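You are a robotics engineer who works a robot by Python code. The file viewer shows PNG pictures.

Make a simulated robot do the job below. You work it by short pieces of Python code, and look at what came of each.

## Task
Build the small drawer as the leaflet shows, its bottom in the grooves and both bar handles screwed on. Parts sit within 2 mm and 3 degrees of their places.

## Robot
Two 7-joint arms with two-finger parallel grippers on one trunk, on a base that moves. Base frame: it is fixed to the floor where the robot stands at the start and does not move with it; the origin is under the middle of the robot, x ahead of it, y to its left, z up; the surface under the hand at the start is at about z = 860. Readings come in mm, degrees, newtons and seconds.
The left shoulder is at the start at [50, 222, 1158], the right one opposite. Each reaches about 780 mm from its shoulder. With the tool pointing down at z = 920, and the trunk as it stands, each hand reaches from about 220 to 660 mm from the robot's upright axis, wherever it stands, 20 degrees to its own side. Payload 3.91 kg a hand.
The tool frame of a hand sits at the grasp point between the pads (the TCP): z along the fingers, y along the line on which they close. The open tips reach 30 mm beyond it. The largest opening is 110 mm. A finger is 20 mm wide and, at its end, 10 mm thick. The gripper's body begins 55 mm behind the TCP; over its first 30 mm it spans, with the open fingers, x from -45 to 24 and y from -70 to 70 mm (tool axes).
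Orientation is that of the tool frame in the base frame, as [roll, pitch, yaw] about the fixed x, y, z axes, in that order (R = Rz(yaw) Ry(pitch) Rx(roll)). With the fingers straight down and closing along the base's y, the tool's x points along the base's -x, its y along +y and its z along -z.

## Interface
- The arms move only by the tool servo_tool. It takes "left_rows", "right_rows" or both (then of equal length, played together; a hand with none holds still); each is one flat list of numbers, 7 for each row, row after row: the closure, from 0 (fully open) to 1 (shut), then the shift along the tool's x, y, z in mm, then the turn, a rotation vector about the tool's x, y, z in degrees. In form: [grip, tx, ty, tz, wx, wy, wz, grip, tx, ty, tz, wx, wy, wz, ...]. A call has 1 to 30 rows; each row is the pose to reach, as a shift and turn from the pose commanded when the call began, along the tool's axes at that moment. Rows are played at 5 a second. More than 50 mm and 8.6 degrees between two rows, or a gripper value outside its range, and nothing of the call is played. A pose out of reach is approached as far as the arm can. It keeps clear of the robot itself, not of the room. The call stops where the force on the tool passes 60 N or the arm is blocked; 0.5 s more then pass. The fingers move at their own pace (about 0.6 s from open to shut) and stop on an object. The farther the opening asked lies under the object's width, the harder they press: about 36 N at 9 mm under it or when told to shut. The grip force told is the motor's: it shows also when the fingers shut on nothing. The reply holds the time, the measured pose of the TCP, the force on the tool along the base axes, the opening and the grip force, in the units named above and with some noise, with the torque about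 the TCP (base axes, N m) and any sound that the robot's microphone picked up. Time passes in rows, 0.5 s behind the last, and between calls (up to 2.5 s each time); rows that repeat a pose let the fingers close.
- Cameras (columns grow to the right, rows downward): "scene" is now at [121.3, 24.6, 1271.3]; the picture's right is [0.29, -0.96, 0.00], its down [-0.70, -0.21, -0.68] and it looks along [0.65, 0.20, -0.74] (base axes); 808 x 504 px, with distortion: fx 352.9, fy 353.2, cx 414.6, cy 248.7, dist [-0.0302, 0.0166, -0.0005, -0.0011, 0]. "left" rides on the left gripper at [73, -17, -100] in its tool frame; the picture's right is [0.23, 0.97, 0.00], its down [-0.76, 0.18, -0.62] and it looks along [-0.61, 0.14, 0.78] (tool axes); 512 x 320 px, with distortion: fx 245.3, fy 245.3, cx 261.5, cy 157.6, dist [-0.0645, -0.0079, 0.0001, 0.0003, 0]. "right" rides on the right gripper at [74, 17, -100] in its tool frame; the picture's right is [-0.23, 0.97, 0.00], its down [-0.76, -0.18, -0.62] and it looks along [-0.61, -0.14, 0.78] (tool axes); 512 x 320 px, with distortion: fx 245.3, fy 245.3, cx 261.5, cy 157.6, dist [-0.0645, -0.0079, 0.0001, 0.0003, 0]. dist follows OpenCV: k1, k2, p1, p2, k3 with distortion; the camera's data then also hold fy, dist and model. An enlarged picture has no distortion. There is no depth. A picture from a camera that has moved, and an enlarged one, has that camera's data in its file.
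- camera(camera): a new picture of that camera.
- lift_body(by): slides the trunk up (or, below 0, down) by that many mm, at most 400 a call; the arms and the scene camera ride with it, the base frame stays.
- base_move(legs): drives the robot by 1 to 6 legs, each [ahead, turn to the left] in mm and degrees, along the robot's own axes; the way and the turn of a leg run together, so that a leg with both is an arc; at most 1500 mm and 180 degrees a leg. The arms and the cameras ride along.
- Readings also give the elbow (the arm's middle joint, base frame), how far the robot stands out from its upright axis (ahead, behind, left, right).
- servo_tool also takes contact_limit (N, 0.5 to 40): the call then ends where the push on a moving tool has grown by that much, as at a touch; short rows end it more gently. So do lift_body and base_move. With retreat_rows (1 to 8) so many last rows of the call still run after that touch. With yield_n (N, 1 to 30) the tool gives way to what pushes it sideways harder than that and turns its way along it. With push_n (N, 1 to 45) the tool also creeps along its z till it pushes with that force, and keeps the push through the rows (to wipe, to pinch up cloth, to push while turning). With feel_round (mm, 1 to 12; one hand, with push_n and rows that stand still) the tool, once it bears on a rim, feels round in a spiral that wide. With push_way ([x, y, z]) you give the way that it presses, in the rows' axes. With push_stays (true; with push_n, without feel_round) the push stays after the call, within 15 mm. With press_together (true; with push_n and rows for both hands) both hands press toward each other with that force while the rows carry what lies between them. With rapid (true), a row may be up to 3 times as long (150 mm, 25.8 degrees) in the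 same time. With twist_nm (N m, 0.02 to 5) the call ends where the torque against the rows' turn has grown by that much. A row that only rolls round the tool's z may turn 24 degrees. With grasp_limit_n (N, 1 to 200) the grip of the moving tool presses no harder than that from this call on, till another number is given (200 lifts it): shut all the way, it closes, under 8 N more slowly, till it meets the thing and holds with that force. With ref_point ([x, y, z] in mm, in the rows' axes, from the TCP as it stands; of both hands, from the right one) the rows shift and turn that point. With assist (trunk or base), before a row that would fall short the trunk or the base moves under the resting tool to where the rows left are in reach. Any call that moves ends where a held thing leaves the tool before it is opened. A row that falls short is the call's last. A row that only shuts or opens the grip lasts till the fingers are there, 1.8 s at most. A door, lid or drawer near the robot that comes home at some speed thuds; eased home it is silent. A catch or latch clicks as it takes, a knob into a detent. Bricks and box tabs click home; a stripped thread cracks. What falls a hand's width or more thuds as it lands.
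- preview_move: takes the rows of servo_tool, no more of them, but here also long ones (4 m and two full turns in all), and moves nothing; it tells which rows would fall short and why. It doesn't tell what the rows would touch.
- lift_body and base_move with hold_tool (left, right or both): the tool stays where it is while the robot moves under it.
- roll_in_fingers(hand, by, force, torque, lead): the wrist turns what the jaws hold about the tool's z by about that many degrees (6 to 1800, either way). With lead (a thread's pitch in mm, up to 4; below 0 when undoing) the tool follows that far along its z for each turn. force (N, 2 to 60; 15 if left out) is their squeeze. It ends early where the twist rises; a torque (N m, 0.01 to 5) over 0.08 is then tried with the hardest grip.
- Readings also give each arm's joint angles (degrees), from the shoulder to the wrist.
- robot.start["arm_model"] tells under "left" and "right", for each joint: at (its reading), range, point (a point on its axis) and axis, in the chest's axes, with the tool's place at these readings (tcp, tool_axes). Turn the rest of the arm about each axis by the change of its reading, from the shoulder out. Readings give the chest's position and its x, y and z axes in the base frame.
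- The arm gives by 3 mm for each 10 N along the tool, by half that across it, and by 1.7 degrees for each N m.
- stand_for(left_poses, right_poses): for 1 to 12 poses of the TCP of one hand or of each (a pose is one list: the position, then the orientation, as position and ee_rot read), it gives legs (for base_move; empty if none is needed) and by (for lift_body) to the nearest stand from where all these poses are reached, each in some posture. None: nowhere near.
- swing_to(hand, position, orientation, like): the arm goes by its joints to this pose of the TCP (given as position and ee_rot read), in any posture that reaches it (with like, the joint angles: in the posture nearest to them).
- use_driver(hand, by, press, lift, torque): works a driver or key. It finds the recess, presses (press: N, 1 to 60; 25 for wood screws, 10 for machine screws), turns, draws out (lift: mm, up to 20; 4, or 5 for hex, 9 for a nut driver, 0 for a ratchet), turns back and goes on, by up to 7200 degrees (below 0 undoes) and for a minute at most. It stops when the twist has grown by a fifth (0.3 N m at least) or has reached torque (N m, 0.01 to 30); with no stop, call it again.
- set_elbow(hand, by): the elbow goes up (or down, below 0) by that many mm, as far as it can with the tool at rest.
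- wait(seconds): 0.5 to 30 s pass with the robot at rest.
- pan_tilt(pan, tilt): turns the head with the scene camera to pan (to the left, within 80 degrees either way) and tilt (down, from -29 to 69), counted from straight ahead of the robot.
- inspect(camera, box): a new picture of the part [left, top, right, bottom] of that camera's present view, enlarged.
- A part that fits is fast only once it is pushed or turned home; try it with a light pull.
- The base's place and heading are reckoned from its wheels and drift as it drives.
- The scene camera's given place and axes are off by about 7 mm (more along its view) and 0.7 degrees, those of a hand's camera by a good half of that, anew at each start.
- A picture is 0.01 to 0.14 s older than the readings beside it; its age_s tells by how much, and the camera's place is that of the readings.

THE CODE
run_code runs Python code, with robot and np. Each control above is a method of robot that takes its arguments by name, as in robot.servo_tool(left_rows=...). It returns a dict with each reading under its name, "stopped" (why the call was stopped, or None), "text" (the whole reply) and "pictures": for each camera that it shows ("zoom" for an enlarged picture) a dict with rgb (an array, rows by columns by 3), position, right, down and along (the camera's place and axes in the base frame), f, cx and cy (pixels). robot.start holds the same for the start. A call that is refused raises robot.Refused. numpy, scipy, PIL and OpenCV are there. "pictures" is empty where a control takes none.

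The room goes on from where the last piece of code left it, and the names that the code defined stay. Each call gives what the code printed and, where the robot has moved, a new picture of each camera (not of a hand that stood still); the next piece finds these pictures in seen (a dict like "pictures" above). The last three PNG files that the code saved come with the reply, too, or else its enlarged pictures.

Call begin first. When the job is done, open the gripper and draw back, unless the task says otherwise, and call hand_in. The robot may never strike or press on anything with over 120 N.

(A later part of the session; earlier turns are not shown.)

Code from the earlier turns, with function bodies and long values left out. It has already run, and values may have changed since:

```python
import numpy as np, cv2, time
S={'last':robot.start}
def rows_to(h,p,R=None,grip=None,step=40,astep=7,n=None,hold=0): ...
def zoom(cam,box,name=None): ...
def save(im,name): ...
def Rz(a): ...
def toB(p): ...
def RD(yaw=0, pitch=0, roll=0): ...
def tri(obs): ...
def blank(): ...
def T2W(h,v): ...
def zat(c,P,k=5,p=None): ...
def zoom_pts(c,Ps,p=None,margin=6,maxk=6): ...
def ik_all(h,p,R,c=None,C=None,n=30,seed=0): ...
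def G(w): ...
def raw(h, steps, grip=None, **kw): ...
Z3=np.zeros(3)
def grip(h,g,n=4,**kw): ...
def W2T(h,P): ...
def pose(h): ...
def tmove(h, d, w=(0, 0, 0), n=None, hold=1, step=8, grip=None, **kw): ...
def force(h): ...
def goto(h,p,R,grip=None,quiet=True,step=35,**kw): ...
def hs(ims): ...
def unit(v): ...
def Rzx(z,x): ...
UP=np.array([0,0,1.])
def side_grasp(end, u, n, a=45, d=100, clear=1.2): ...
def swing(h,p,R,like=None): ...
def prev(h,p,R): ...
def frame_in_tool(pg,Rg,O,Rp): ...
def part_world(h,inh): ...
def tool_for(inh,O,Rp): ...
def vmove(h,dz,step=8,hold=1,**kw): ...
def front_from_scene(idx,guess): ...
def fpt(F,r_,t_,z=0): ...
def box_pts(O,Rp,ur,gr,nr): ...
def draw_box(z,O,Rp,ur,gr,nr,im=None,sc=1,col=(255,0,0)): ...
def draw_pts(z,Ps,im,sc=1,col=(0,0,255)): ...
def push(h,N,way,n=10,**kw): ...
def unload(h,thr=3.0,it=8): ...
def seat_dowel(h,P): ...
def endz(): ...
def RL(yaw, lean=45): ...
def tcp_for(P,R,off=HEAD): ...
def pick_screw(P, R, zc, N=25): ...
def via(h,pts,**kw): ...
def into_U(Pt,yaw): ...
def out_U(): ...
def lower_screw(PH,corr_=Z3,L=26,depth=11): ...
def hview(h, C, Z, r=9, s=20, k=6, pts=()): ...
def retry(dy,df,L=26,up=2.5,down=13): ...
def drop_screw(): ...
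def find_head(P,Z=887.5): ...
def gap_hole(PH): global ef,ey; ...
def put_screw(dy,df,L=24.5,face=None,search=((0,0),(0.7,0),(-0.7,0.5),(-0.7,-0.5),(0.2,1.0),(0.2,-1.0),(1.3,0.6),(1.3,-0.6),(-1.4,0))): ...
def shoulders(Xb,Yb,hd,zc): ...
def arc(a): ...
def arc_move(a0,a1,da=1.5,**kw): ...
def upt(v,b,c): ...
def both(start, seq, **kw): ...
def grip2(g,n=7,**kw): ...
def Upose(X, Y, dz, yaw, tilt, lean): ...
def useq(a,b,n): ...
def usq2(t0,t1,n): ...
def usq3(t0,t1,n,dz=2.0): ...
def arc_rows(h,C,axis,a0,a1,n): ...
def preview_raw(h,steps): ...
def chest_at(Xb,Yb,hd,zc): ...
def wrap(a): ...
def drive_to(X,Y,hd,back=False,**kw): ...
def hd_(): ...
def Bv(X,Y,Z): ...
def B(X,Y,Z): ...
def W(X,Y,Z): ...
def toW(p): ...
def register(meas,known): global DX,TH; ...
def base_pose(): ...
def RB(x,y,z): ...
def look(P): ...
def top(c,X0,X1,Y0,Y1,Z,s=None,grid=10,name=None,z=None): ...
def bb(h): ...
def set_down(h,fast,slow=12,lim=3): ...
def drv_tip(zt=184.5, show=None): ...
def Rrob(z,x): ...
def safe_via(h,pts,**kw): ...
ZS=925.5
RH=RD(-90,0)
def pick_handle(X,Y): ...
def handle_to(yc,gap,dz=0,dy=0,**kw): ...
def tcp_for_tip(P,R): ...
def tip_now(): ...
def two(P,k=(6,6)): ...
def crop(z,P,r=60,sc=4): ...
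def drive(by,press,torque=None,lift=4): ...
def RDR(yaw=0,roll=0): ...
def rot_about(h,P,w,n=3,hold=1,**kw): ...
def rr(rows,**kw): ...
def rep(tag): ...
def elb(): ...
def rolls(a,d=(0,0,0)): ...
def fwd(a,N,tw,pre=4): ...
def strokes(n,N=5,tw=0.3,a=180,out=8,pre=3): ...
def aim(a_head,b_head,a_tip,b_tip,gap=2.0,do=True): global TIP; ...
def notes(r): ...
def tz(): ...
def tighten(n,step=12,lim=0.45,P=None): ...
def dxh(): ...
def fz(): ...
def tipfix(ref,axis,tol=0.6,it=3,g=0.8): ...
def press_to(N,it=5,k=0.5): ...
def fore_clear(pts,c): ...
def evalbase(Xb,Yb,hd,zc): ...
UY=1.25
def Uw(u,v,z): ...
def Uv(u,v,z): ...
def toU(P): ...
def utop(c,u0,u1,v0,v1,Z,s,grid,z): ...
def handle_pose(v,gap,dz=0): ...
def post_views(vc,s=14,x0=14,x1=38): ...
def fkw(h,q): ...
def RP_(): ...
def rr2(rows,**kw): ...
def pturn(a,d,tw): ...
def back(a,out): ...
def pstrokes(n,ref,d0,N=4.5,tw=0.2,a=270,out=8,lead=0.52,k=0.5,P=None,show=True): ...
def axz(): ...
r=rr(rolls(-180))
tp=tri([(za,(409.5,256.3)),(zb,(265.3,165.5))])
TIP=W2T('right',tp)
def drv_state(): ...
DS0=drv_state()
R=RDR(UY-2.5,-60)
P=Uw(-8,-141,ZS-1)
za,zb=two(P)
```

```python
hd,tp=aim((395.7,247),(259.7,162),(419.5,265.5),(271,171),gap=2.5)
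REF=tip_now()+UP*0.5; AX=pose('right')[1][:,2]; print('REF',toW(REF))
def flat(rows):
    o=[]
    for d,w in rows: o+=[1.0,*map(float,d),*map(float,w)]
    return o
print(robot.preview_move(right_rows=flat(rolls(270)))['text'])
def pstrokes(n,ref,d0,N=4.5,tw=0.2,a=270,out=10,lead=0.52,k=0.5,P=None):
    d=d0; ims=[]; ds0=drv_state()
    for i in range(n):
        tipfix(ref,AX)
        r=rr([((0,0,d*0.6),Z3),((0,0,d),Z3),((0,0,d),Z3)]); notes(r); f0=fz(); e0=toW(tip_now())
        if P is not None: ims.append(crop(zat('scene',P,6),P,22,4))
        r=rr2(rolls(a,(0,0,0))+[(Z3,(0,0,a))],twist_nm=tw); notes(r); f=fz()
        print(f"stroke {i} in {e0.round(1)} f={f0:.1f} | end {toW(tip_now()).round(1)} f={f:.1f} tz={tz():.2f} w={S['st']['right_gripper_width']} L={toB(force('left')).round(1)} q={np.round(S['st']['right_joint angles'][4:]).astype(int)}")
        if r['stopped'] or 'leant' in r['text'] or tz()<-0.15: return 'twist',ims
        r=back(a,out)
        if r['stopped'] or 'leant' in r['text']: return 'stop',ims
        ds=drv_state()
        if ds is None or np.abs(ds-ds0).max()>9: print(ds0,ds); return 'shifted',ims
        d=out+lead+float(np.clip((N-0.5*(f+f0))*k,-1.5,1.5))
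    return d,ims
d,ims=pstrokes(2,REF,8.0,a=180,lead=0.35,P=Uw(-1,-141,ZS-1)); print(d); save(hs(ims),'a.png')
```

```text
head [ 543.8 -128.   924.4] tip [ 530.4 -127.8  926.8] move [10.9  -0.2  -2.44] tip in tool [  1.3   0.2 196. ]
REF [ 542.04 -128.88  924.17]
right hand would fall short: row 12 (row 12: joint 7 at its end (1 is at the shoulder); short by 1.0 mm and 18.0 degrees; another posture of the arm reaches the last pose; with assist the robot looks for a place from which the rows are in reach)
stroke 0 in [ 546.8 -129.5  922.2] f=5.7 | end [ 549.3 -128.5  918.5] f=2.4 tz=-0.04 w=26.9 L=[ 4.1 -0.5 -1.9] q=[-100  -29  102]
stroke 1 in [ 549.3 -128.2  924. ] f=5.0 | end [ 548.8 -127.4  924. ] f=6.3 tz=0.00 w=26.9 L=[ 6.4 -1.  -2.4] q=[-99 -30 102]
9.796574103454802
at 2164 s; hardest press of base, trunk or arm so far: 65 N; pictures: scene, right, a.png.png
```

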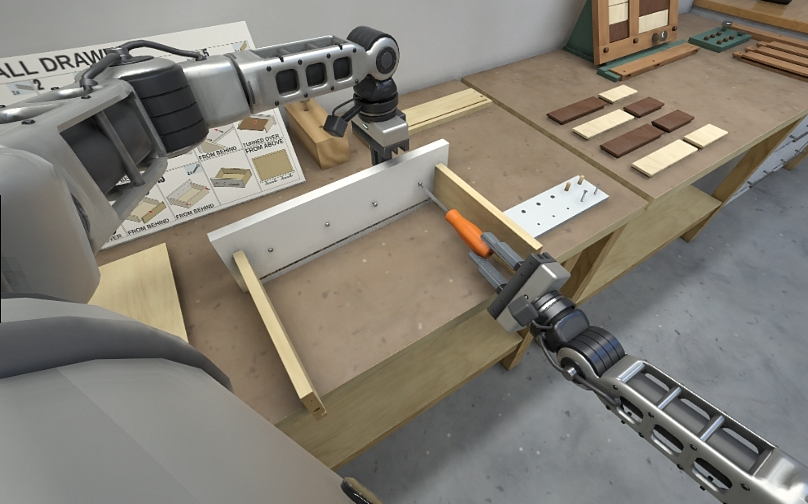

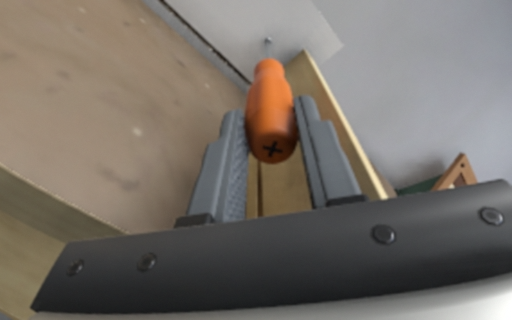

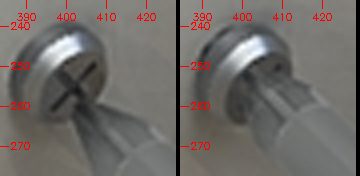

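```python
def pstrokes(n,ref,d0,N=4.5,tw=0.2,a=270,out=10,lead=0.52,k=0.5,P=None,pre=3.0):
    d=d0; ims=[]; ds0=drv_state()
    for i in range(n):
        e=ref-tip_now(); e=e-AX*(e@AX)
        raw('right',[(e*0.8+AX*pre,Z3)]*2)
        tipfix(ref,AX,tol=0.7,it=2)
        r=rr([((0,0,(d-pre)*0.6),Z3),((0,0,d-pre),Z3),((0,0,d-pre),Z3)]); notes(r); f0=fz(); e0=toW(tip_now())
        if P is not None: ims.append(crop(zat('scene',P,6),P,22,4))
        r=rr2(rolls(a,(0,0,0))+[(Z3,(0,0,a))],twist_nm=tw); notes(r); f=fz()
        print(f"stroke {i} in {e0.round(1)} f={f0:.1f} | end {toW(tip_now()).round(1)} f={f:.1f} tz={tz():.2f} w={S['st']['right_gripper_width']} L={toB(force('left')).round(1)} q={np.round(S['st']['right_joint angles'][4:]).astype(int)}")
        if r['stopped'] or 'leant' in r['text'] or tz()<-0.15: return 'twist',ims
        r=back(a,out)
        if r['stopped'] or 'leant' in r['text']: return 'stop',ims
        ds=drv_state()
        if ds is None or np.abs(ds-ds0).max()>9: print(ds0,ds); return 'shifted',ims
        d=out+lead+float(np.clip((N-0.5*(f+f0))*k,-1.5,1.5))
    return d,ims
REF=W(548,-128.1,924.5)
d,ims=pstrokes(7,REF,10.0,N=5,a=180,lead=0.35,P=Uw(1,-141,ZS-1)); print(d); save(hs(ims),'a.png')
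```

```text
stroke 0 in [ 548.7 -129.4  924.7] f=6.5 | end [ 549.6 -127.3  924.5] f=6.4 tz=-0.03 w=26.9 L=[ 5.3 -0.5 -2. ] q=[-98 -30 101]
stroke 1 in [ 549.1 -127.6  924.3] f=5.7 | end [ 548.5 -126.8  923.3] f=6.6 tz=-0.01 w=26.9 L=[ 3.6 -0.6 -2.2] q=[-98 -31 102]
stroke 2 in [ 547.7 -128.1  924.7] f=3.6 | end [ 548.3 -127.2  924.4] f=5.0 tz=0.01 w=26.9 L=[ 3.7 -0.7 -1.7] q=[-99 -31 102]
stroke 3 in [ 548.  -129.   924.3] f=5.3 | end [ 548.9 -127.3  924.4] f=5.0 tz=-0.01 w=26.9 L=[ 3.9 -0.  -2.2] q=[-98 -31 102]
stroke 4 in [ 548.6 -128.8  924.9] f=6.3 | end [ 548.9 -127.3  923.7] f=2.7 tz=-0.02 w=26.9 L=[ 3.4  0.6 -1.7] q=[-97 -31 100]
stroke 5 in [ 549.1 -128.4  924.6] f=5.4 | end [ 548.6 -127.   923.9] f=5.1 tz=0.03 w=26.9 L=[ 4.3 -0.  -2.3] q=[-97 -31 101]
   ! stopped in row 5 (right hand): the torque grew by the amount asked; the commanded pose is now the measured one
stroke 6 in [ 549.5 -129.1  924.4] f=5.4 | end [ 549.7 -128.3  923.6] f=0.5 tz=0.00 w=26.9 L=[1.  1.2 0.6] q=[-103  -29   19]
twist
at 2207 s; hardest press of base, trunk or arm so far: 65 N; pictures: scene, right, a.png.png
```

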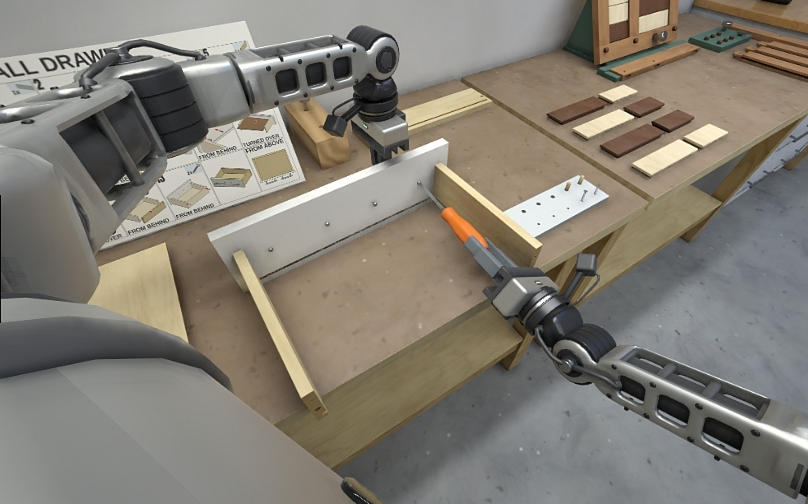

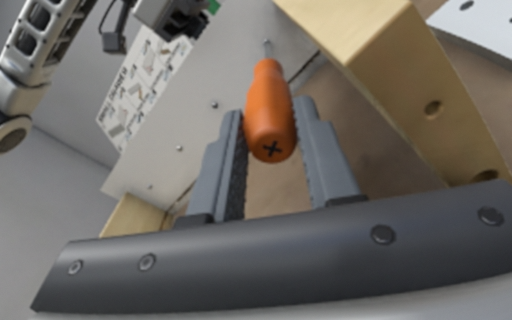

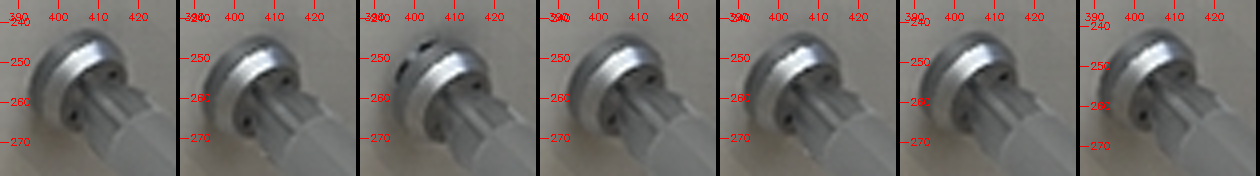

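```python
grip('left',G(19),n=4)
raw('left',[(Uv(0,-7.5*k,0),Z3) for k in (1,2,3,4,4)]); grip('left',1,n=6); bb('left')
press_to(12)
P=Uw(6,-141,ZS-1); a=crop(zat('scene',P,6),P,30,6)
r=rr2([((0,0,0.03*k),(0,0,4*k)) for k in range(1,29)]+[((0,0,0.9),(0,0,112))],twist_nm=0.5); notes(r); rep('turn')
save(hs([a,crop(zat('scene',P,6),P,30,6)]),'a.png')
```

```text
t=2211.1 left p=[ 596.5 -108.6  949.9] z=[-0.03  0.01 -1.  ] x=[-0.02  1.    0.01] F=[1. 0. 1.] T=[-0.04 -0.    0.03] w=10.9 g=36.0 q=[ 72  41 -74  56  78 -86 -10]
press t=2214.7 tip=[ 553.2 -127.1  923.8] z=[ 1.   -0.02  0.01] Ft=[  0.1  -0.6 -11. ] Tt=[0.26 0.05 0.01] w=26.9 q=[-104  -29   20] L=[ 9.1 -1.2  0.7]
turn t=2224.2 tip=[ 555.3 -127.2  921.6] z=[ 1.   -0.02  0.  ] Ft=[ -0.7   0.9 -14. ] Tt=[-0.15 -0.1   0.04] w=26.9 q=[-96 -32 130] L=[12.6 -0.7  0.1]
at 2224 s; hardest press of base, trunk or arm so far: 65 N; pictures: scene, right, left, a.png.png
```

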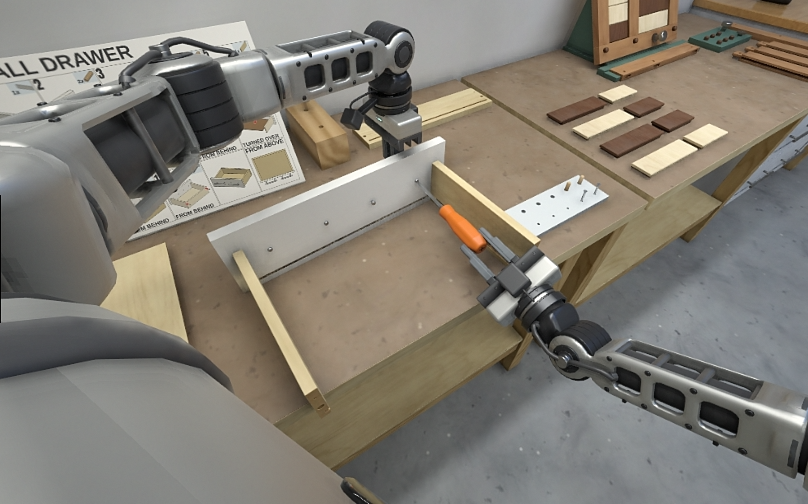

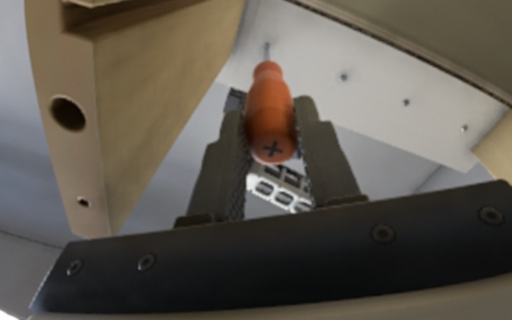

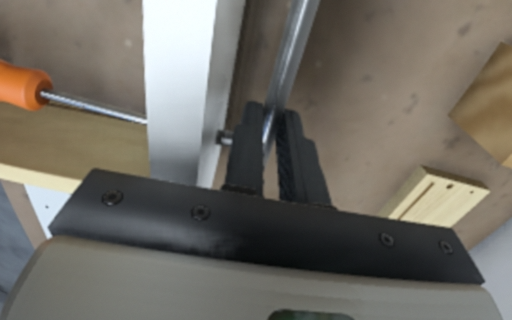

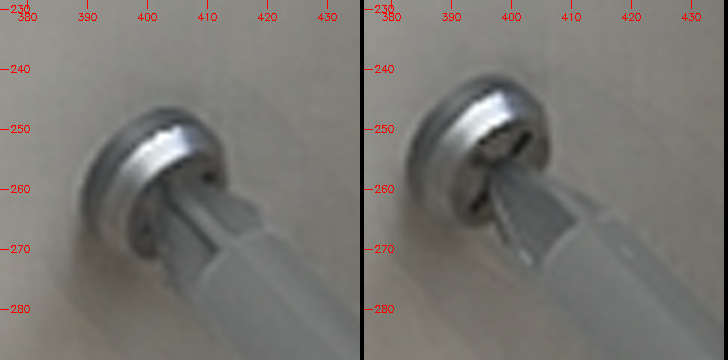

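```python
rr([((0,0,-7),Z3),((0,0,-15),Z3),((0,0,-25),Z3)]); 
unload('left'); grip('left',G(20),n=4); bb('left')
raw('left',[(Uv(0,10*k,0),Z3) for k in (1,2,3,4,5,6,6)]); bb('left')
z=zat('left',Uw(35,-44,ZS),3); save(utop('left',10,70,-75,-20,ZS,7,5,z),'a.png')
r=rr2(rolls(-235)); notes(r); elb()
R=RDR(UY+0.5,-80)
ok=safe_via('right',[(tcp_for_tip(Uw(-22,-60,ZS),R),R)])
goto('right',tcp_for_tip(Uw(-12,-45,ZS-0.5),R),R,step=10); bb('right'); elb(); print(drv_state())
P=Uw(-6,-45,ZS-1); za,zb=two(P)
save(hs([crop(za,P,40,6),crop(zb,P,40,6)]),'b.png')
```

```text
t=2227.9 left p=[ 597.3 -109.5  948.9] z=[-0.03  0.01 -1.  ] x=[-0.03  1.    0.01] F=[-0.2 -0.1 -0.2] T=[-0.   -0.01  0.03] w=19.9 g=0.0 q=[ 72  41 -74  56  78 -86 -10]
t=2229.6 left p=[596.1 -48.1 950.1] z=[-0.03  0.01 -1.  ] x=[-0.03  1.    0.01] F=[ 0.2 -0.   0.5] T=[-0.   -0.01 -0.01] w=19.9 g=0.1 q=[ 67  54 -72  74  79 -86  -5]
   elbow [-123. -109. 1020.] [  42   19  -85   79 -128  -19  -92]
t=2234.8 right p=[333.9 -38.  924.6] z=[ 1.    0.03 -0.  ] x=[-0.03  0.98  0.17] F=[ 0.5  0.2 -0.4] T=[ 0.    0.06 -0.02] w=26.9 g=32.7 q=[  28   17  -76   90 -125   -8 -103]
   elbow [-138.  -57.  980.] [  28   17  -76   90 -125   -8 -103]
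[261.5 130. ]
at 2235 s; hardest press of base, trunk or arm so far: 65 N; pictures: scene, right, left, a.png.png, b.png.png
```

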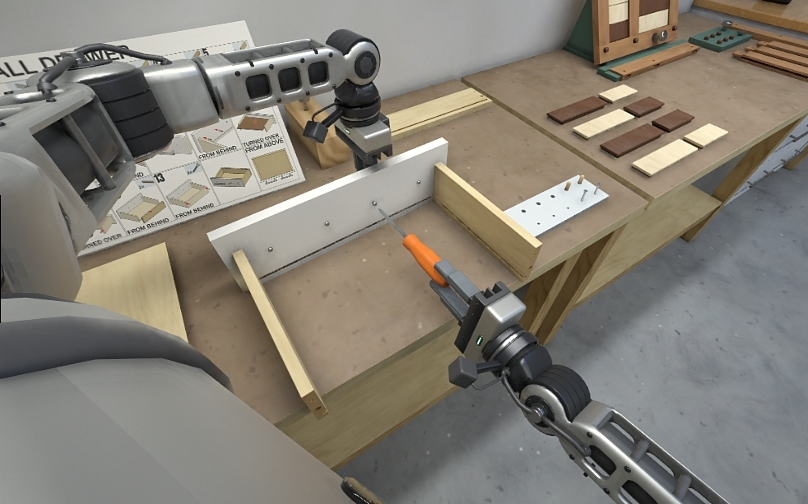

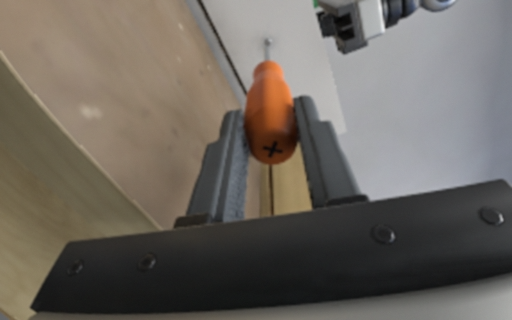

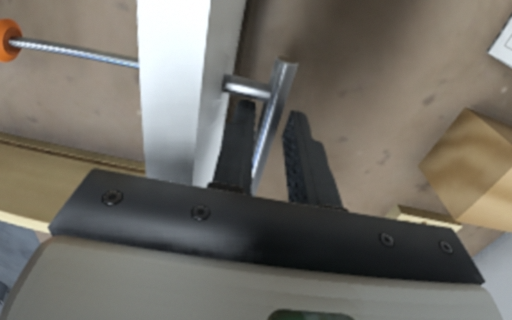

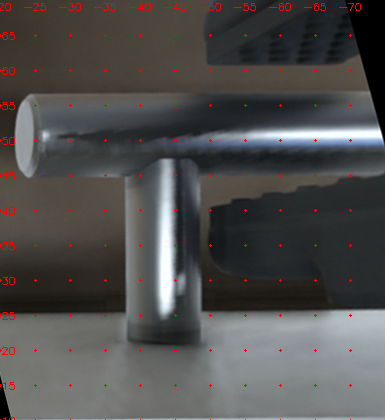

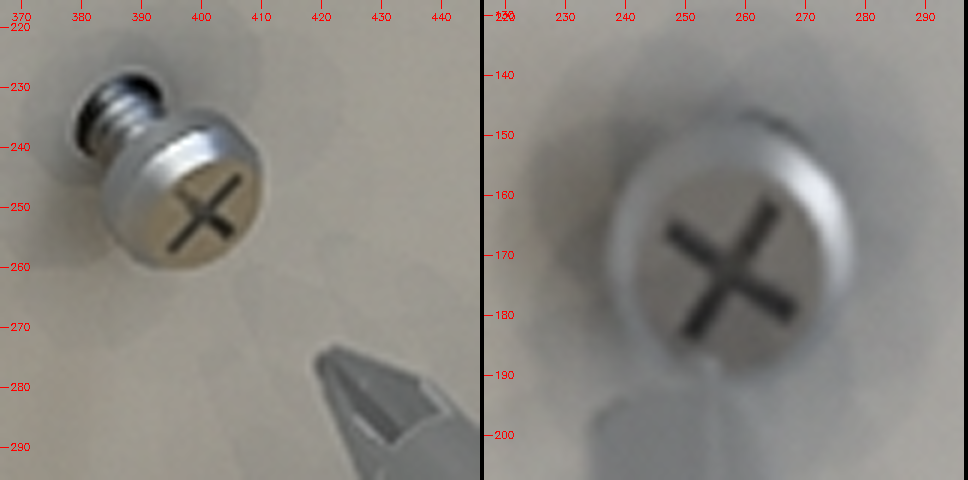

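```python
grip('left',1,n=6); bb('left')
hd,tp=aim((400.5,251),(257.3,172.5),(420.8,274.7),(253.8,188.3),gap=4.5)
TIP=W2T('right',tp+ (hd-4.5*pose('right')[1][:,2]-tp)); TIP=np.array([-0.6,-0.2,195.5])
REF=tip_now()+UP*0.3; AX=pose('right')[1][:,2]; print('REF',toW(REF))
print(robot.preview_move(right_rows=flat(rolls(270)))['text'])
d,ims=pstrokes(3,REF,10.0,N=5,a=270,lead=0.52,P=Uw(0,-45,ZS-1)); print(d); save(hs(ims),'a.png')
```

```text
t=2236.4 left p=[595.8 -48.  950.1] z=[-0.03  0.01 -1.  ] x=[-0.03  1.    0.01] F=[-0.8  1.4  0.6] T=[0.01 0.02 0.02] w=11.0 g=35.5 q=[ 68  54 -72  74  79 -86  -5]
head [541.3 -32.7 923.8] tip [530.2 -32.9 923. ] move [6.56 0.12 0.76] tip in tool [ -1.1  -1.3 196.6]
REF [539.07 -31.06 926.13]
every row is in reach
stroke 0 in [544.7 -30.4 926.5] f=8.2 | end [547.8 -29.3 924.4] f=2.1 tz=-0.01 w=26.9 L=[4.3 0.9 0.7] q=[-91 -23 149]
stroke 1 in [545.8 -31.  926.4] f=3.9 | end [547.5 -30.5 924.5] f=4.1 tz=-0.01 w=26.9 L=[ 4.4  0.9 -0.2] q=[-92 -23 148]
stroke 2 in [547.  -30.  927.2] f=7.2 | end [547.9 -30.6 924.1] f=4.3 tz=-0.05 w=26.9 L=[ 5.2  0.4 -0.2] q=[-91 -23 148]
10.139132669492994
at 2263 s; hardest press of base, trunk or arm so far: 65 N; pictures: scene, right, left, a.png.png
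```

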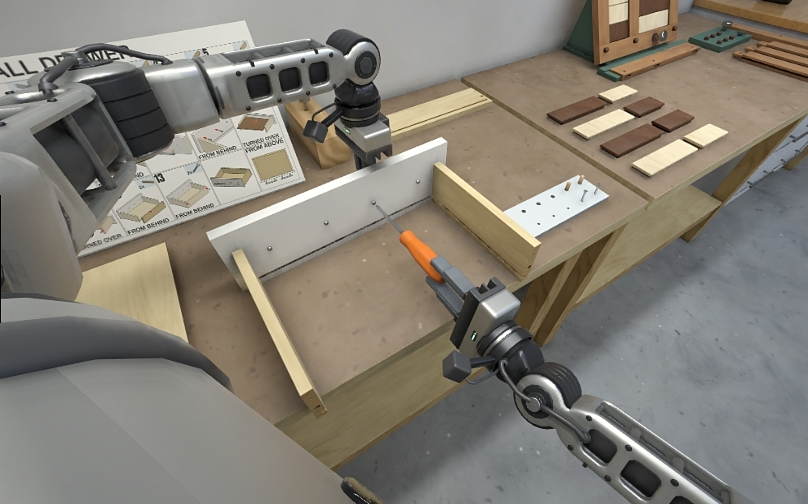

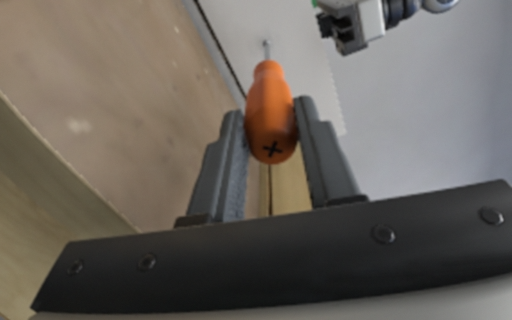

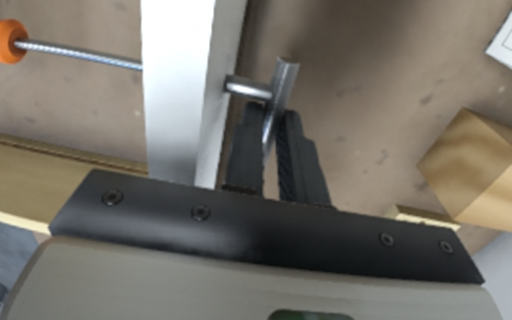

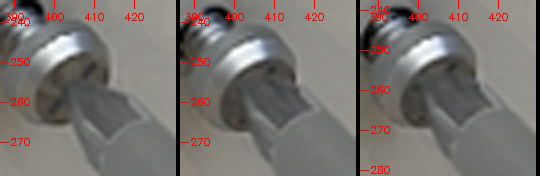

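```python
REF=W(545,-30.8,925.9)
d,ims=pstrokes(8,REF,10.3,N=5.5,a=270,lead=0.52,P=Uw(2,-45,ZS-1)); print(d); save(hs(ims),'a.png')
```

```text
stroke 0 in [546.9 -31.6 925.5] f=6.7 | end [548.3 -30.7 923.8] f=3.4 tz=0.00 w=26.9 L=[ 3.9  0.9 -1.1] q=[-92 -24 151]
stroke 1 in [548.7 -30.8 925.6] f=5.8 | end [548.6 -30.5 924.3] f=3.1 tz=-0.04 w=26.9 L=[4.2 0.2 0.5] q=[-91 -23 149]
stroke 2 in [548.3 -31.1 925.1] f=7.2 | end [548.  -30.2 924. ] f=6.3 tz=-0.01 w=26.9 L=[ 5.3 -0.  -0.6] q=[-92 -24 149]
stroke 3 in [549.  -30.4 925.6] f=8.0 | end [550.  -30.7 925. ] f=4.1 tz=-0.01 w=26.9 L=[ 4.3  0.4 -0.2] q=[-91 -23 149]
stroke 4 in [550.2 -31.3 926.1] f=3.4 | end [550.9 -30.4 924.5] f=1.7 tz=-0.01 w=26.9 L=[4.8 0.6 0.5] q=[-91 -24 149]
   ! stopped in row 6 (right hand): the torque grew by the amount asked; the commanded pose is now the measured one
stroke 5 in [550.5 -30.3 924.9] f=8.2 | end [550.1 -31.4 925. ] f=0.5 tz=-0.01 w=26.9 L=[0.2 0.8 0.2] q=[-93 -23   2]
twist
at 2310 s; hardest press of base, trunk or arm so far: 65 N; pictures: scene, right, a.png.png
```

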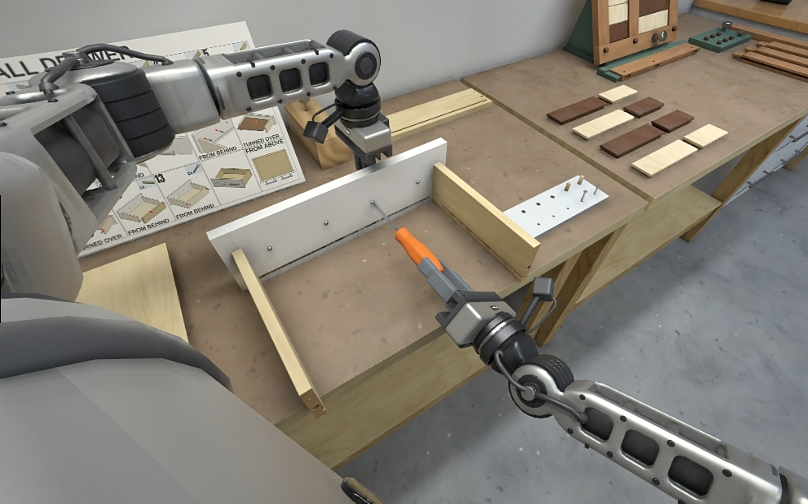

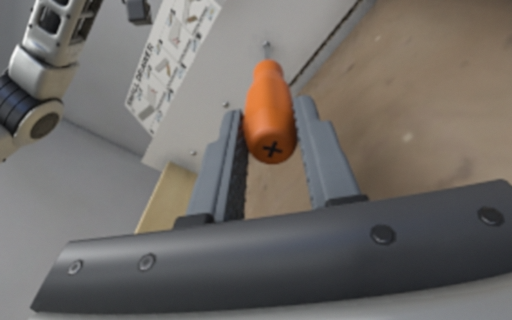

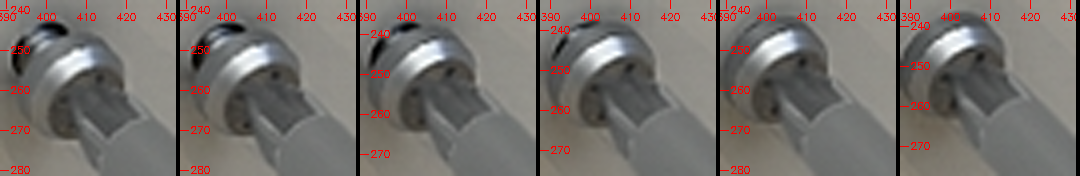

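```python
press_to(14)
P=Uw(7,-45,ZS-1); ims=[crop(zat('scene',P,6),P,20,4)]
for i in range(9):
    r=rr2([((0,0,0.05*k),(0,0,4*k)) for k in (1,2,3,3)],twist_nm=0.55); notes(r); rep('turn'); ims.append(crop(zat('scene',P,6),P,20,4))
    if r['stopped'] or tz()<-0.5: break
save(np.vstack([hs(ims[:5]),np.pad(hs(ims[5:]),((0,0),(0,hs(ims[:5]).shape[1]-hs(ims[5:]).shape[1]),(0,0)))]) if len(ims)>5 else hs(ims),'a.png')
```

```text
press t=2312.6 tip=[553.9 -31.  924.5] z=[1.   0.03 0.  ] Ft=[  0.   -0.6 -12.8] Tt=[0.15 0.05 0.03] w=26.9 q=[-94 -23   3] L=[ 9.1  0.2 -0.9]
turn t=2313.9 tip=[554.7 -30.8 924.5] z=[1.   0.03 0.  ] Ft=[  0.1  -0.5 -11.8] Tt=[ 0.26  0.06 -0.26] w=26.9 q=[-94 -23  15] L=[10.5 -0.4  0.8]
turn t=2314.9 tip=[554.3 -32.2 924. ] z=[1.   0.03 0.01] Ft=[  0.4   0.5 -13.6] Tt=[ 0.08  0.04 -0.32] w=26.9 q=[-94 -24  28] L=[ 9.9 -1.9  0. ]
turn t=2315.8 tip=[555.2 -31.3 923.8] z=[1.   0.03 0.  ] Ft=[ -0.2   0.5 -15.2] Tt=[ 0.22 -0.08 -0.36] w=26.9 q=[-94 -24  39] L=[11.2  0.3 -1.3]
turn t=2316.8 tip=[555.7 -30.7 923.1] z=[1.   0.03 0.  ] Ft=[ -1.    0.2 -11.9] Tt=[ 0.18 -0.12 -0.42] w=26.9 q=[-94 -24  51] L=[11.4 -1.7 -0.4]
turn t=2318.0 tip=[555.6 -31.2 922.6] z=[1.   0.03 0.  ] Ft=[ -0.6   0.1 -13.3] Tt=[ 0.04 -0.22 -0.49] w=26.9 q=[-94 -24  63] L=[12.1 -1.4  0.4]
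turn t=2318.9 tip=[556.1 -30.8 923.9] z=[ 1.    0.03 -0.  ] Ft=[ -0.1  -0.4 -14.1] Tt=[ 0.15 -0.3  -0.54] w=26.9 q=[-93 -24  74] L=[11.4 -0.2  0.4]
at 2319 s; hardest press of base, trunk or arm so far: 65 N; pictures: scene, right, left, a.png.png
```

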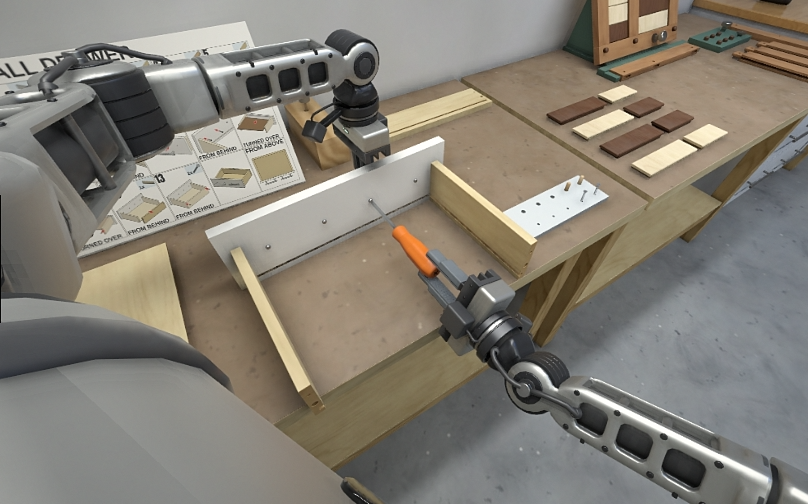

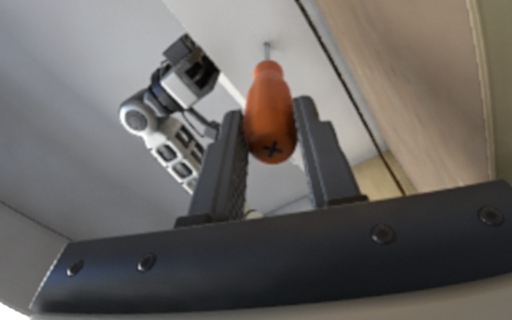

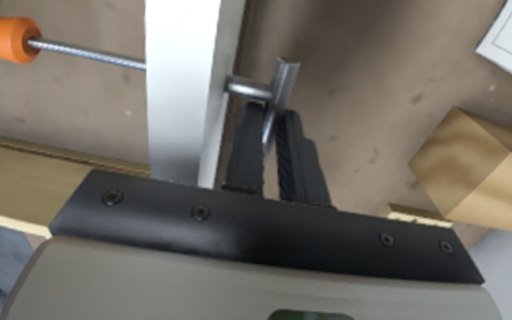

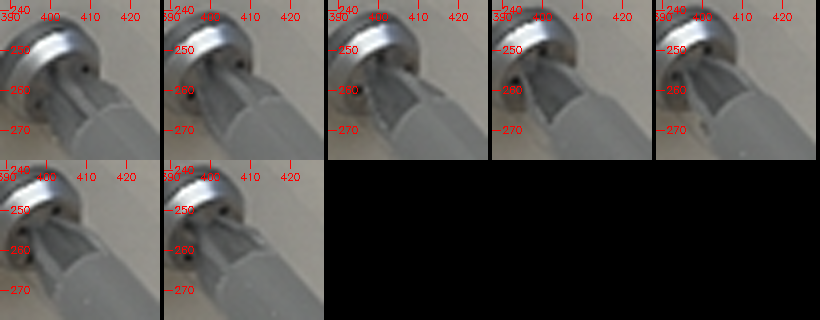

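```python
rr2([(Z3,(0,0,-4)),(Z3,(0,0,-8)),((0,0,-6),(0,0,-8)),((0,0,-14),(0,0,-8)),((0,0,-30),(0,0,-8))]); rep('out')
unload('left'); grip('left',G(22),n=4); vmove('left',70,step=14)
r=rr(rolls(-90)); notes(r)
R=RDR(0)
safe_via('right',[(tcp_for_tip(W(490,-20,1010),R),R)]); bb('right'); elb()
goto('left',Uw(70,-105,1040),Rz(UY)@RH); bb('left')
z=zat('left',Uw(35,-92,ZS),1.8); a=utop('left',5,70,-175,-10,ZS,5,10,z); save(a,'a.png')
ims=[]
for v in (140,44,-44,-140):
    P=Uw(2,v,ZS); ims.append(crop(zat('scene',P,6),P,28,4))
save(hs(ims),'b.png')
```

```text
out t=2320.4 tip=[531.6 -32.9 922.6] z=[ 1.    0.03 -0.01] Ft=[ 0.1  0.7 -0.2] Tt=[-0.02 -0.02  0.01] w=26.9 q=[-91 -24  65] L=[ 3.2 -0.8  1. ]
t=2326.6 right p=[ 293.6  -19.6 1010.4] z=[1. 0. 0.] x=[-0. -0.  1.] F=[-0.4 -0.5 -1.2] T=[0.01 0.05 0.01] w=26.9 g=33.3 q=[ 50  28 -97 115 -56 -28 -75]
   elbow [-155. -143. 1059.] [ 50  28 -97 115 -56 -28 -75]
t=2327.6 left p=[ 614.5  -90.3 1040.5] z=[-0.  0. -1.] x=[-0.02  1.    0.  ] F=[-0.1 -0.1 -0.2] T=[-0.01  0.02  0.04] w=21.8 g=0.0 q=[ 79  46 -70  63  78 -97 -10]
at 2328 s; hardest press of base, trunk or arm so far: 65 N; pictures: scene, right, left, a.png.png, b.png.png
```

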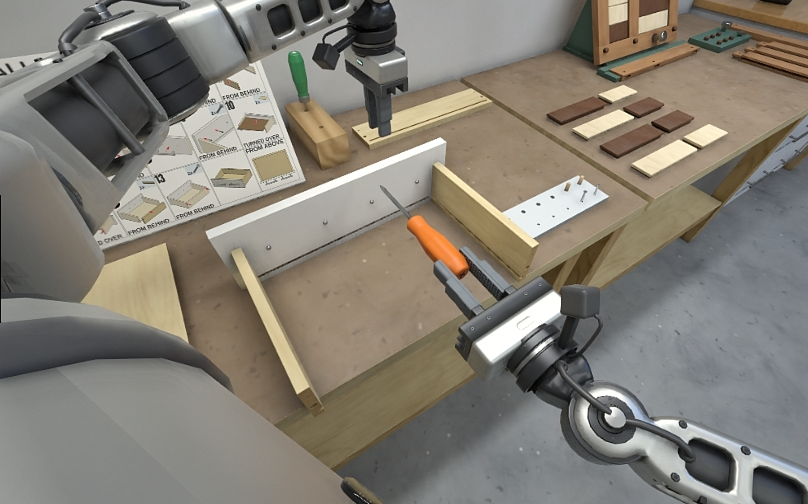

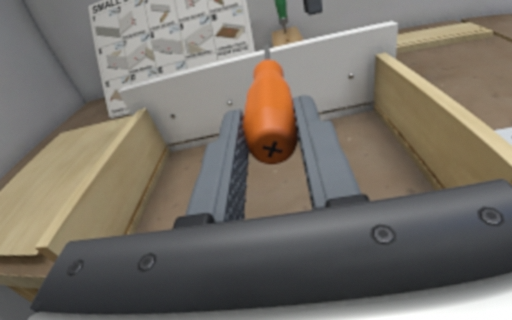

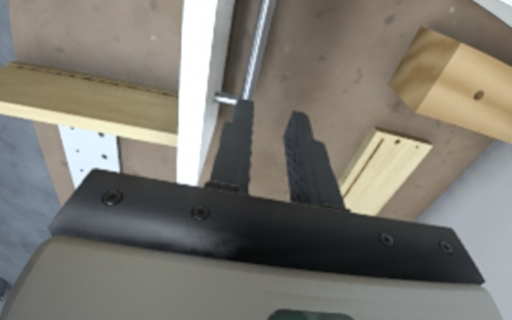

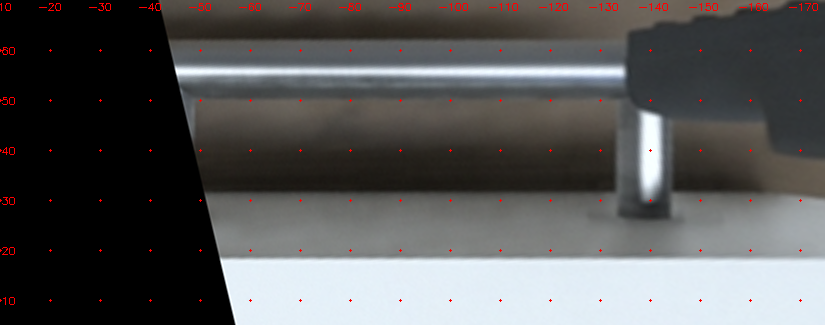

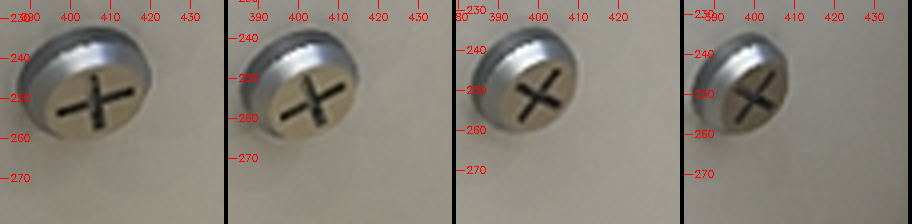

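```python
R=RDR(0)
safe_via('right',[(tcp_for_tip(W(540,30,1030),R),R)]); bb('right')
pr,Rr=pose('right'); Ph=pr+Rr@np.array([0,0,56.]); print(toW(Ph))
grip('left',G(50),n=2)
ok=safe_via('left',[(W(560,0,1110),RD(-60,0)),(Ph+UP*85,RD(0,0))]); bb('left')
z=zoom_pts('scene',[W(755,20,862),W(790,400,862),W(860,20,1010),W(890,400,1010)]); save(z['rgb'],'a.png')
```

```text
t=2328.7 right p=[ 345.8   29.4 1029.2] z=[ 1.  0. -0.] x=[0. 0. 1.] F=[ 0.1  0.7 -1.6] T=[-0.    0.05  0.04] w=26.9 g=32.5 q=[  54   14 -100  111  -43  -37  -86]
[ 401.75   29.48 1029.09]
t=2333.3 left p=[ 401.7   27.  1115.5] z=[-0.  0. -1.] x=[-1.  0.  0.] F=[ 0.4 -0.7  0.6] T=[-0.   -0.01 -0.03] w=50.1 g=0.1 q=[  84   60  -67  124   98 -106  129]
at 2333 s; hardest press of base, trunk or arm so far: 65 N; pictures: scene, right, left, a.png.png
```

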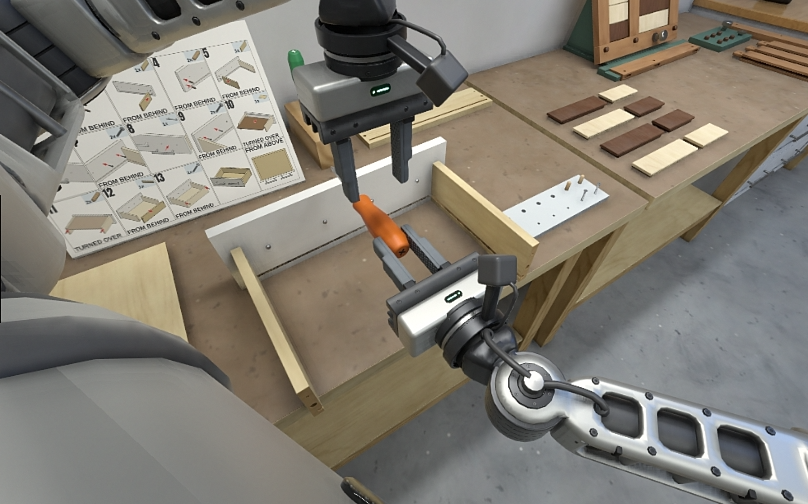

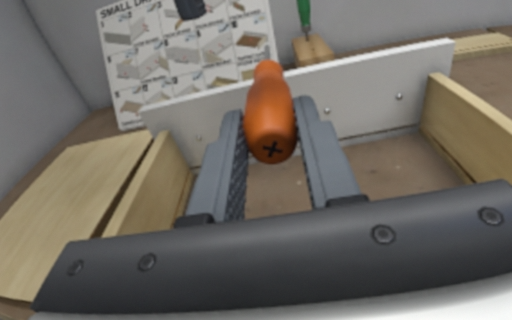

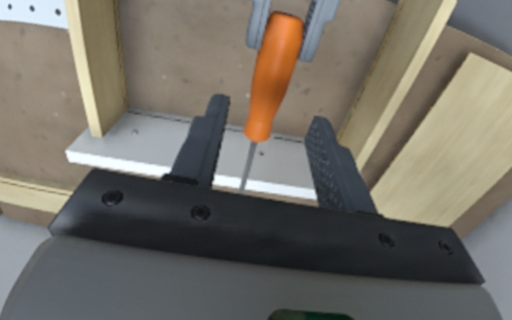

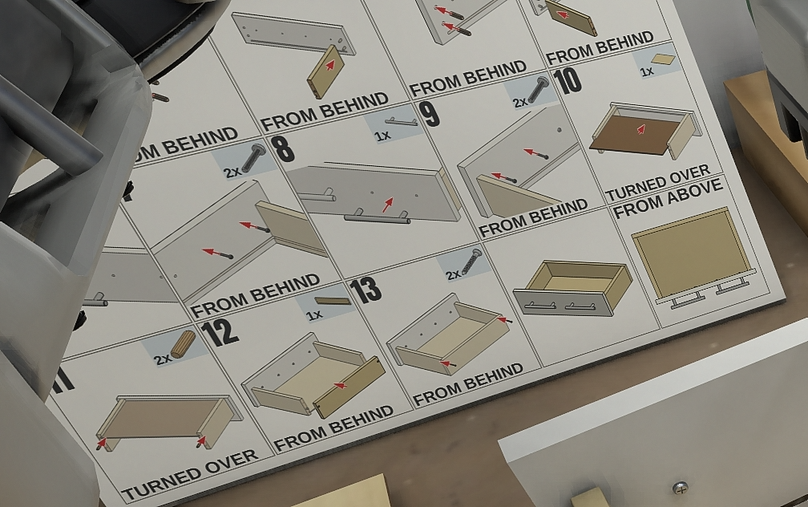

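```python
goto('left',Ph+UP*18.5,RD(0,0),step=14); grip('left',1,n=7); bb('left'); bb('right')
grip('right',G(45),n=4); bb('left')
tmove('right',(0,0,-50),step=15); bb('right')
blank()
```

```text
t=2336.9 left p=[ 401.6   30.5 1047.9] z=[ 0. -0. -1.] x=[-1. -0. -0.] F=[-0.5 -0.6  0.1] T=[-0.01 -0.02  0.04] w=26.0 g=35.5 q=[ 74  63 -72 127  87 -98 128]
t=2336.9 right p=[ 345.7   29.7 1029.5] z=[ 1.  0. -0.] x=[0. 0. 1.] F=[ 0.4  1.2 -1.4] T=[-0.01  0.08  0.03] w=26.9 g=32.6 q=[  54   14 -100  111  -43  -38  -85]
t=2338.1 left p=[ 401.6   30.7 1047.6] z=[ 0. -0. -1.] x=[-1. -0. -0.] F=[-0.5  0.1 -0.4] T=[ 0.   -0.03 -0.01] w=26.0 g=36.0 q=[ 74  63 -72 127  87 -98 128]
t=2339.5 right p=[ 295.    30.3 1030.2] z=[ 1. -0. -0.] x=[0. 0. 1.] F=[-0.8 -0.4 -1.1] T=[-0.05  0.01  0.  ] w=45.0 g=0.0 q=[  52   22 -102  121  -46  -40  -86]
at 2339 s; hardest press of base, trunk or arm so far: 65 N; pictures: scene, right, left
```

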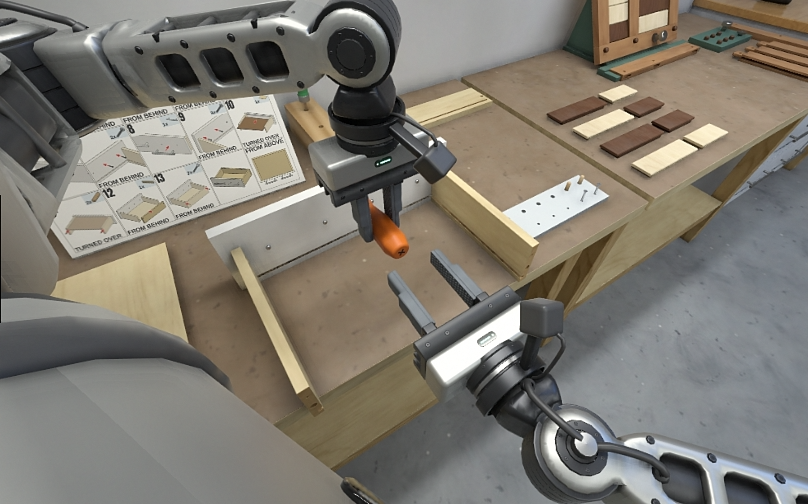

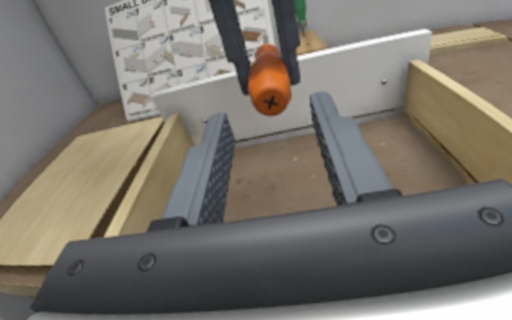

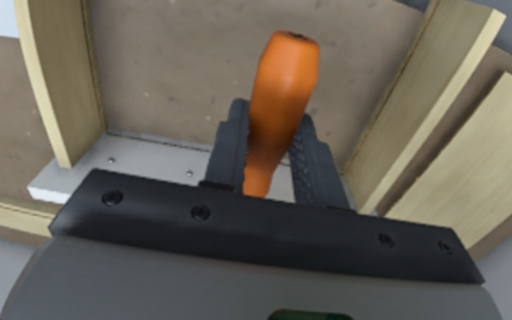

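```python
safe_via('right',[(W(220,-60,1030),RDR(0))])
ok=safe_via('left',[(W(450,80,1080),RD(-20,0)),(W(620,130,1080),RD(-90,0)),(W(700,140,1040),RD(-90,0))])
if ok:
    goto('left',W(700,140,915),RD(-90,0),step=18); bb('left')
blank()
```

```text
t=2347.8 left p=[700.4 141.8 915.2] z=[ 0. -0. -1.] x=[ 0.  1. -0.] F=[-0.6  0.2 -0.8] T=[0.03 0.   0.05] w=26.0 g=36.1 q=[ 56  81 -76  78  89 -70 -29]
at 2348 s; hardest press of base, trunk or arm so far: 65 N; pictures: scene, right, left
```

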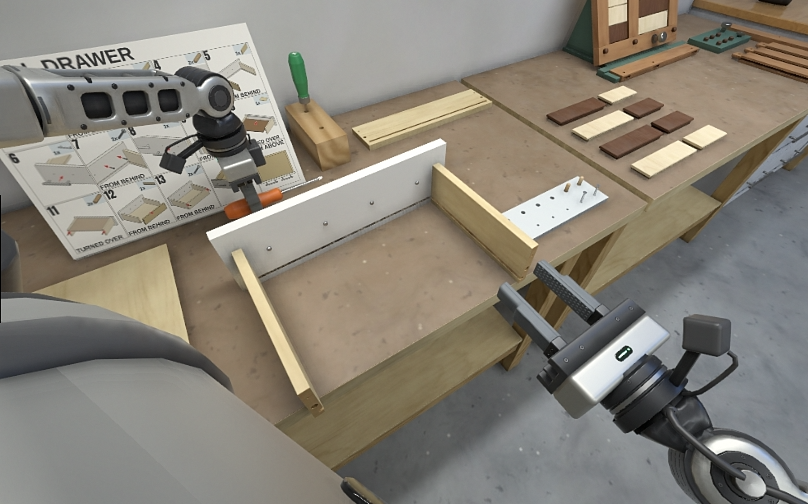

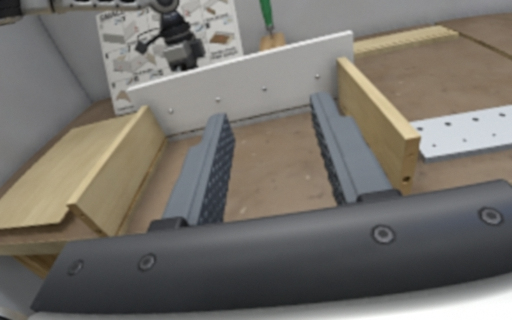

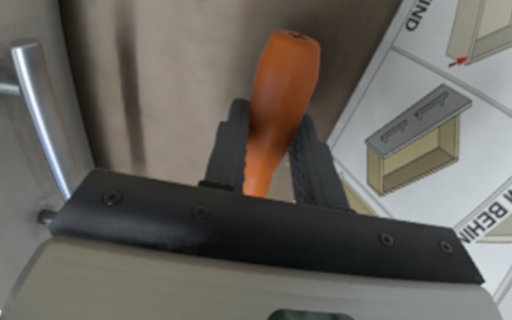

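```python
set_down('left',12,slow=16,lim=3); bb('left')
raw('left',[(Z3,Z3)]*4,grip=G(31)); raw('left',[(Z3,Z3)]*3,grip=G(36)); raw('left',[(Z3,Z3)]*3,grip=G(44)); bb('left')
vmove('left',120,step=15); bb('left')
z=zat('left',W(700,110,873),1.4); save(top('left',640,770,-20,220,873,s=3.5,grid=10,z=z),'a.png')
```

```text
! stopped in row 13 (left hand): the force on the tool changed by as much as was asked; the commanded pose now lies on the row's line, as far along as the tool got
t=2351.8 left p=[701.8 142.1 895. ] z=[-0.  0. -1.] x=[0. 1. 0.] F=[-0.  -0.1 -0.1] T=[ 0.04  0.   -0.01] w=26.0 g=36.0 q=[ 54  79 -77  76  89 -67 -30]
t=2355.0 left p=[701.3 141.8 895.5] z=[ 0.  0. -1.] x=[-0.01  1.    0.  ] F=[-0.2  0.1  0.9] T=[-0.02  0.   -0.01] w=44.1 g=0.0 q=[ 54  79 -77  76  89 -67 -29]
t=2357.0 left p=[ 700.9  141.6 1016.2] z=[ 0.  0. -1.] x=[-0.01  1.    0.  ] F=[1.  0.3 0.3] T=[-0.01  0.   -0.01] w=44.1 g=0.2 q=[ 64  86 -67  83  88 -86 -28]
at 2357 s; hardest press of base, trunk or arm so far: 65 N; pictures: scene, left, a.png.png
```

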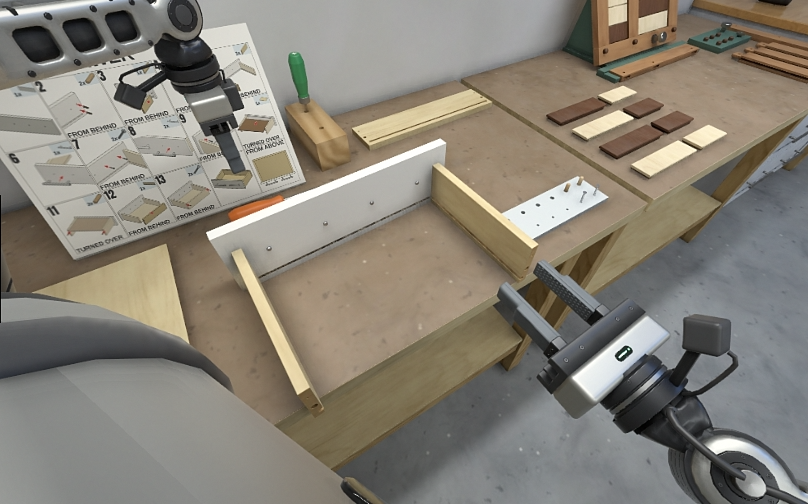

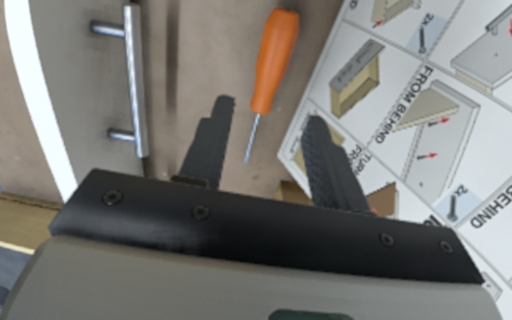

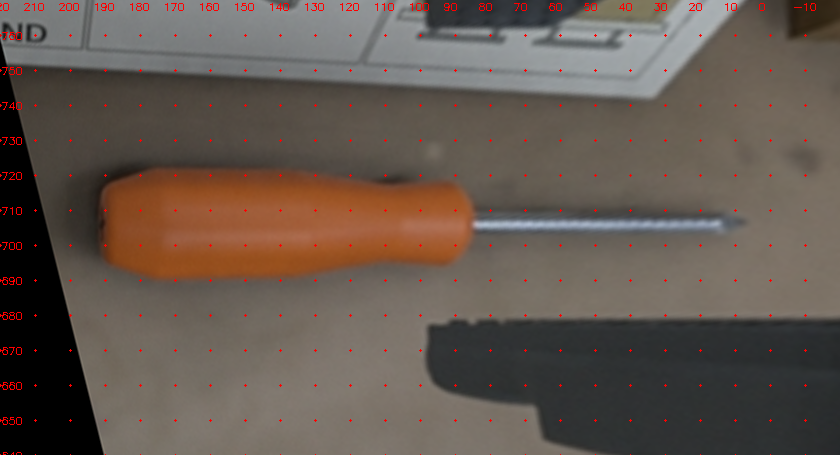

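```python
Rl=Rrob((0,0,-1),(0.6,-0.8,0))
P=RB(330,-330,1050)
for m,q,pts in ik_all('right',P,Rl,n=12)[:3]: print(np.round(q),m)
print(robot.preview_move(right_rows=rows_to('right',P,Rl,step=40))['text'])
blank()
```

```text
[-27. 110.  19. 126. 100. -72. -85.] 18.251184792429058
[-31. 107.  24. 126. -82.  75.  96.] 18.24816600832378
[ 66.  81. -63. 126.  89. -94. -83.] 18.246124082947702
right hand would fall short: row 6, 7, 8, 9, 10, 11, 12, 13, 14, 15, 16, 17, 18, 19, 20 (row 6: joint 4 at its end (1 is at the shoulder); short by 9.0 mm and 4.0 degrees; another posture of the arm reaches the last pose; with assist the robot looks for a place from which the rows are in reach)
at 2357 s; hardest press of base, trunk or arm so far: 65 N; pictures: scene
```

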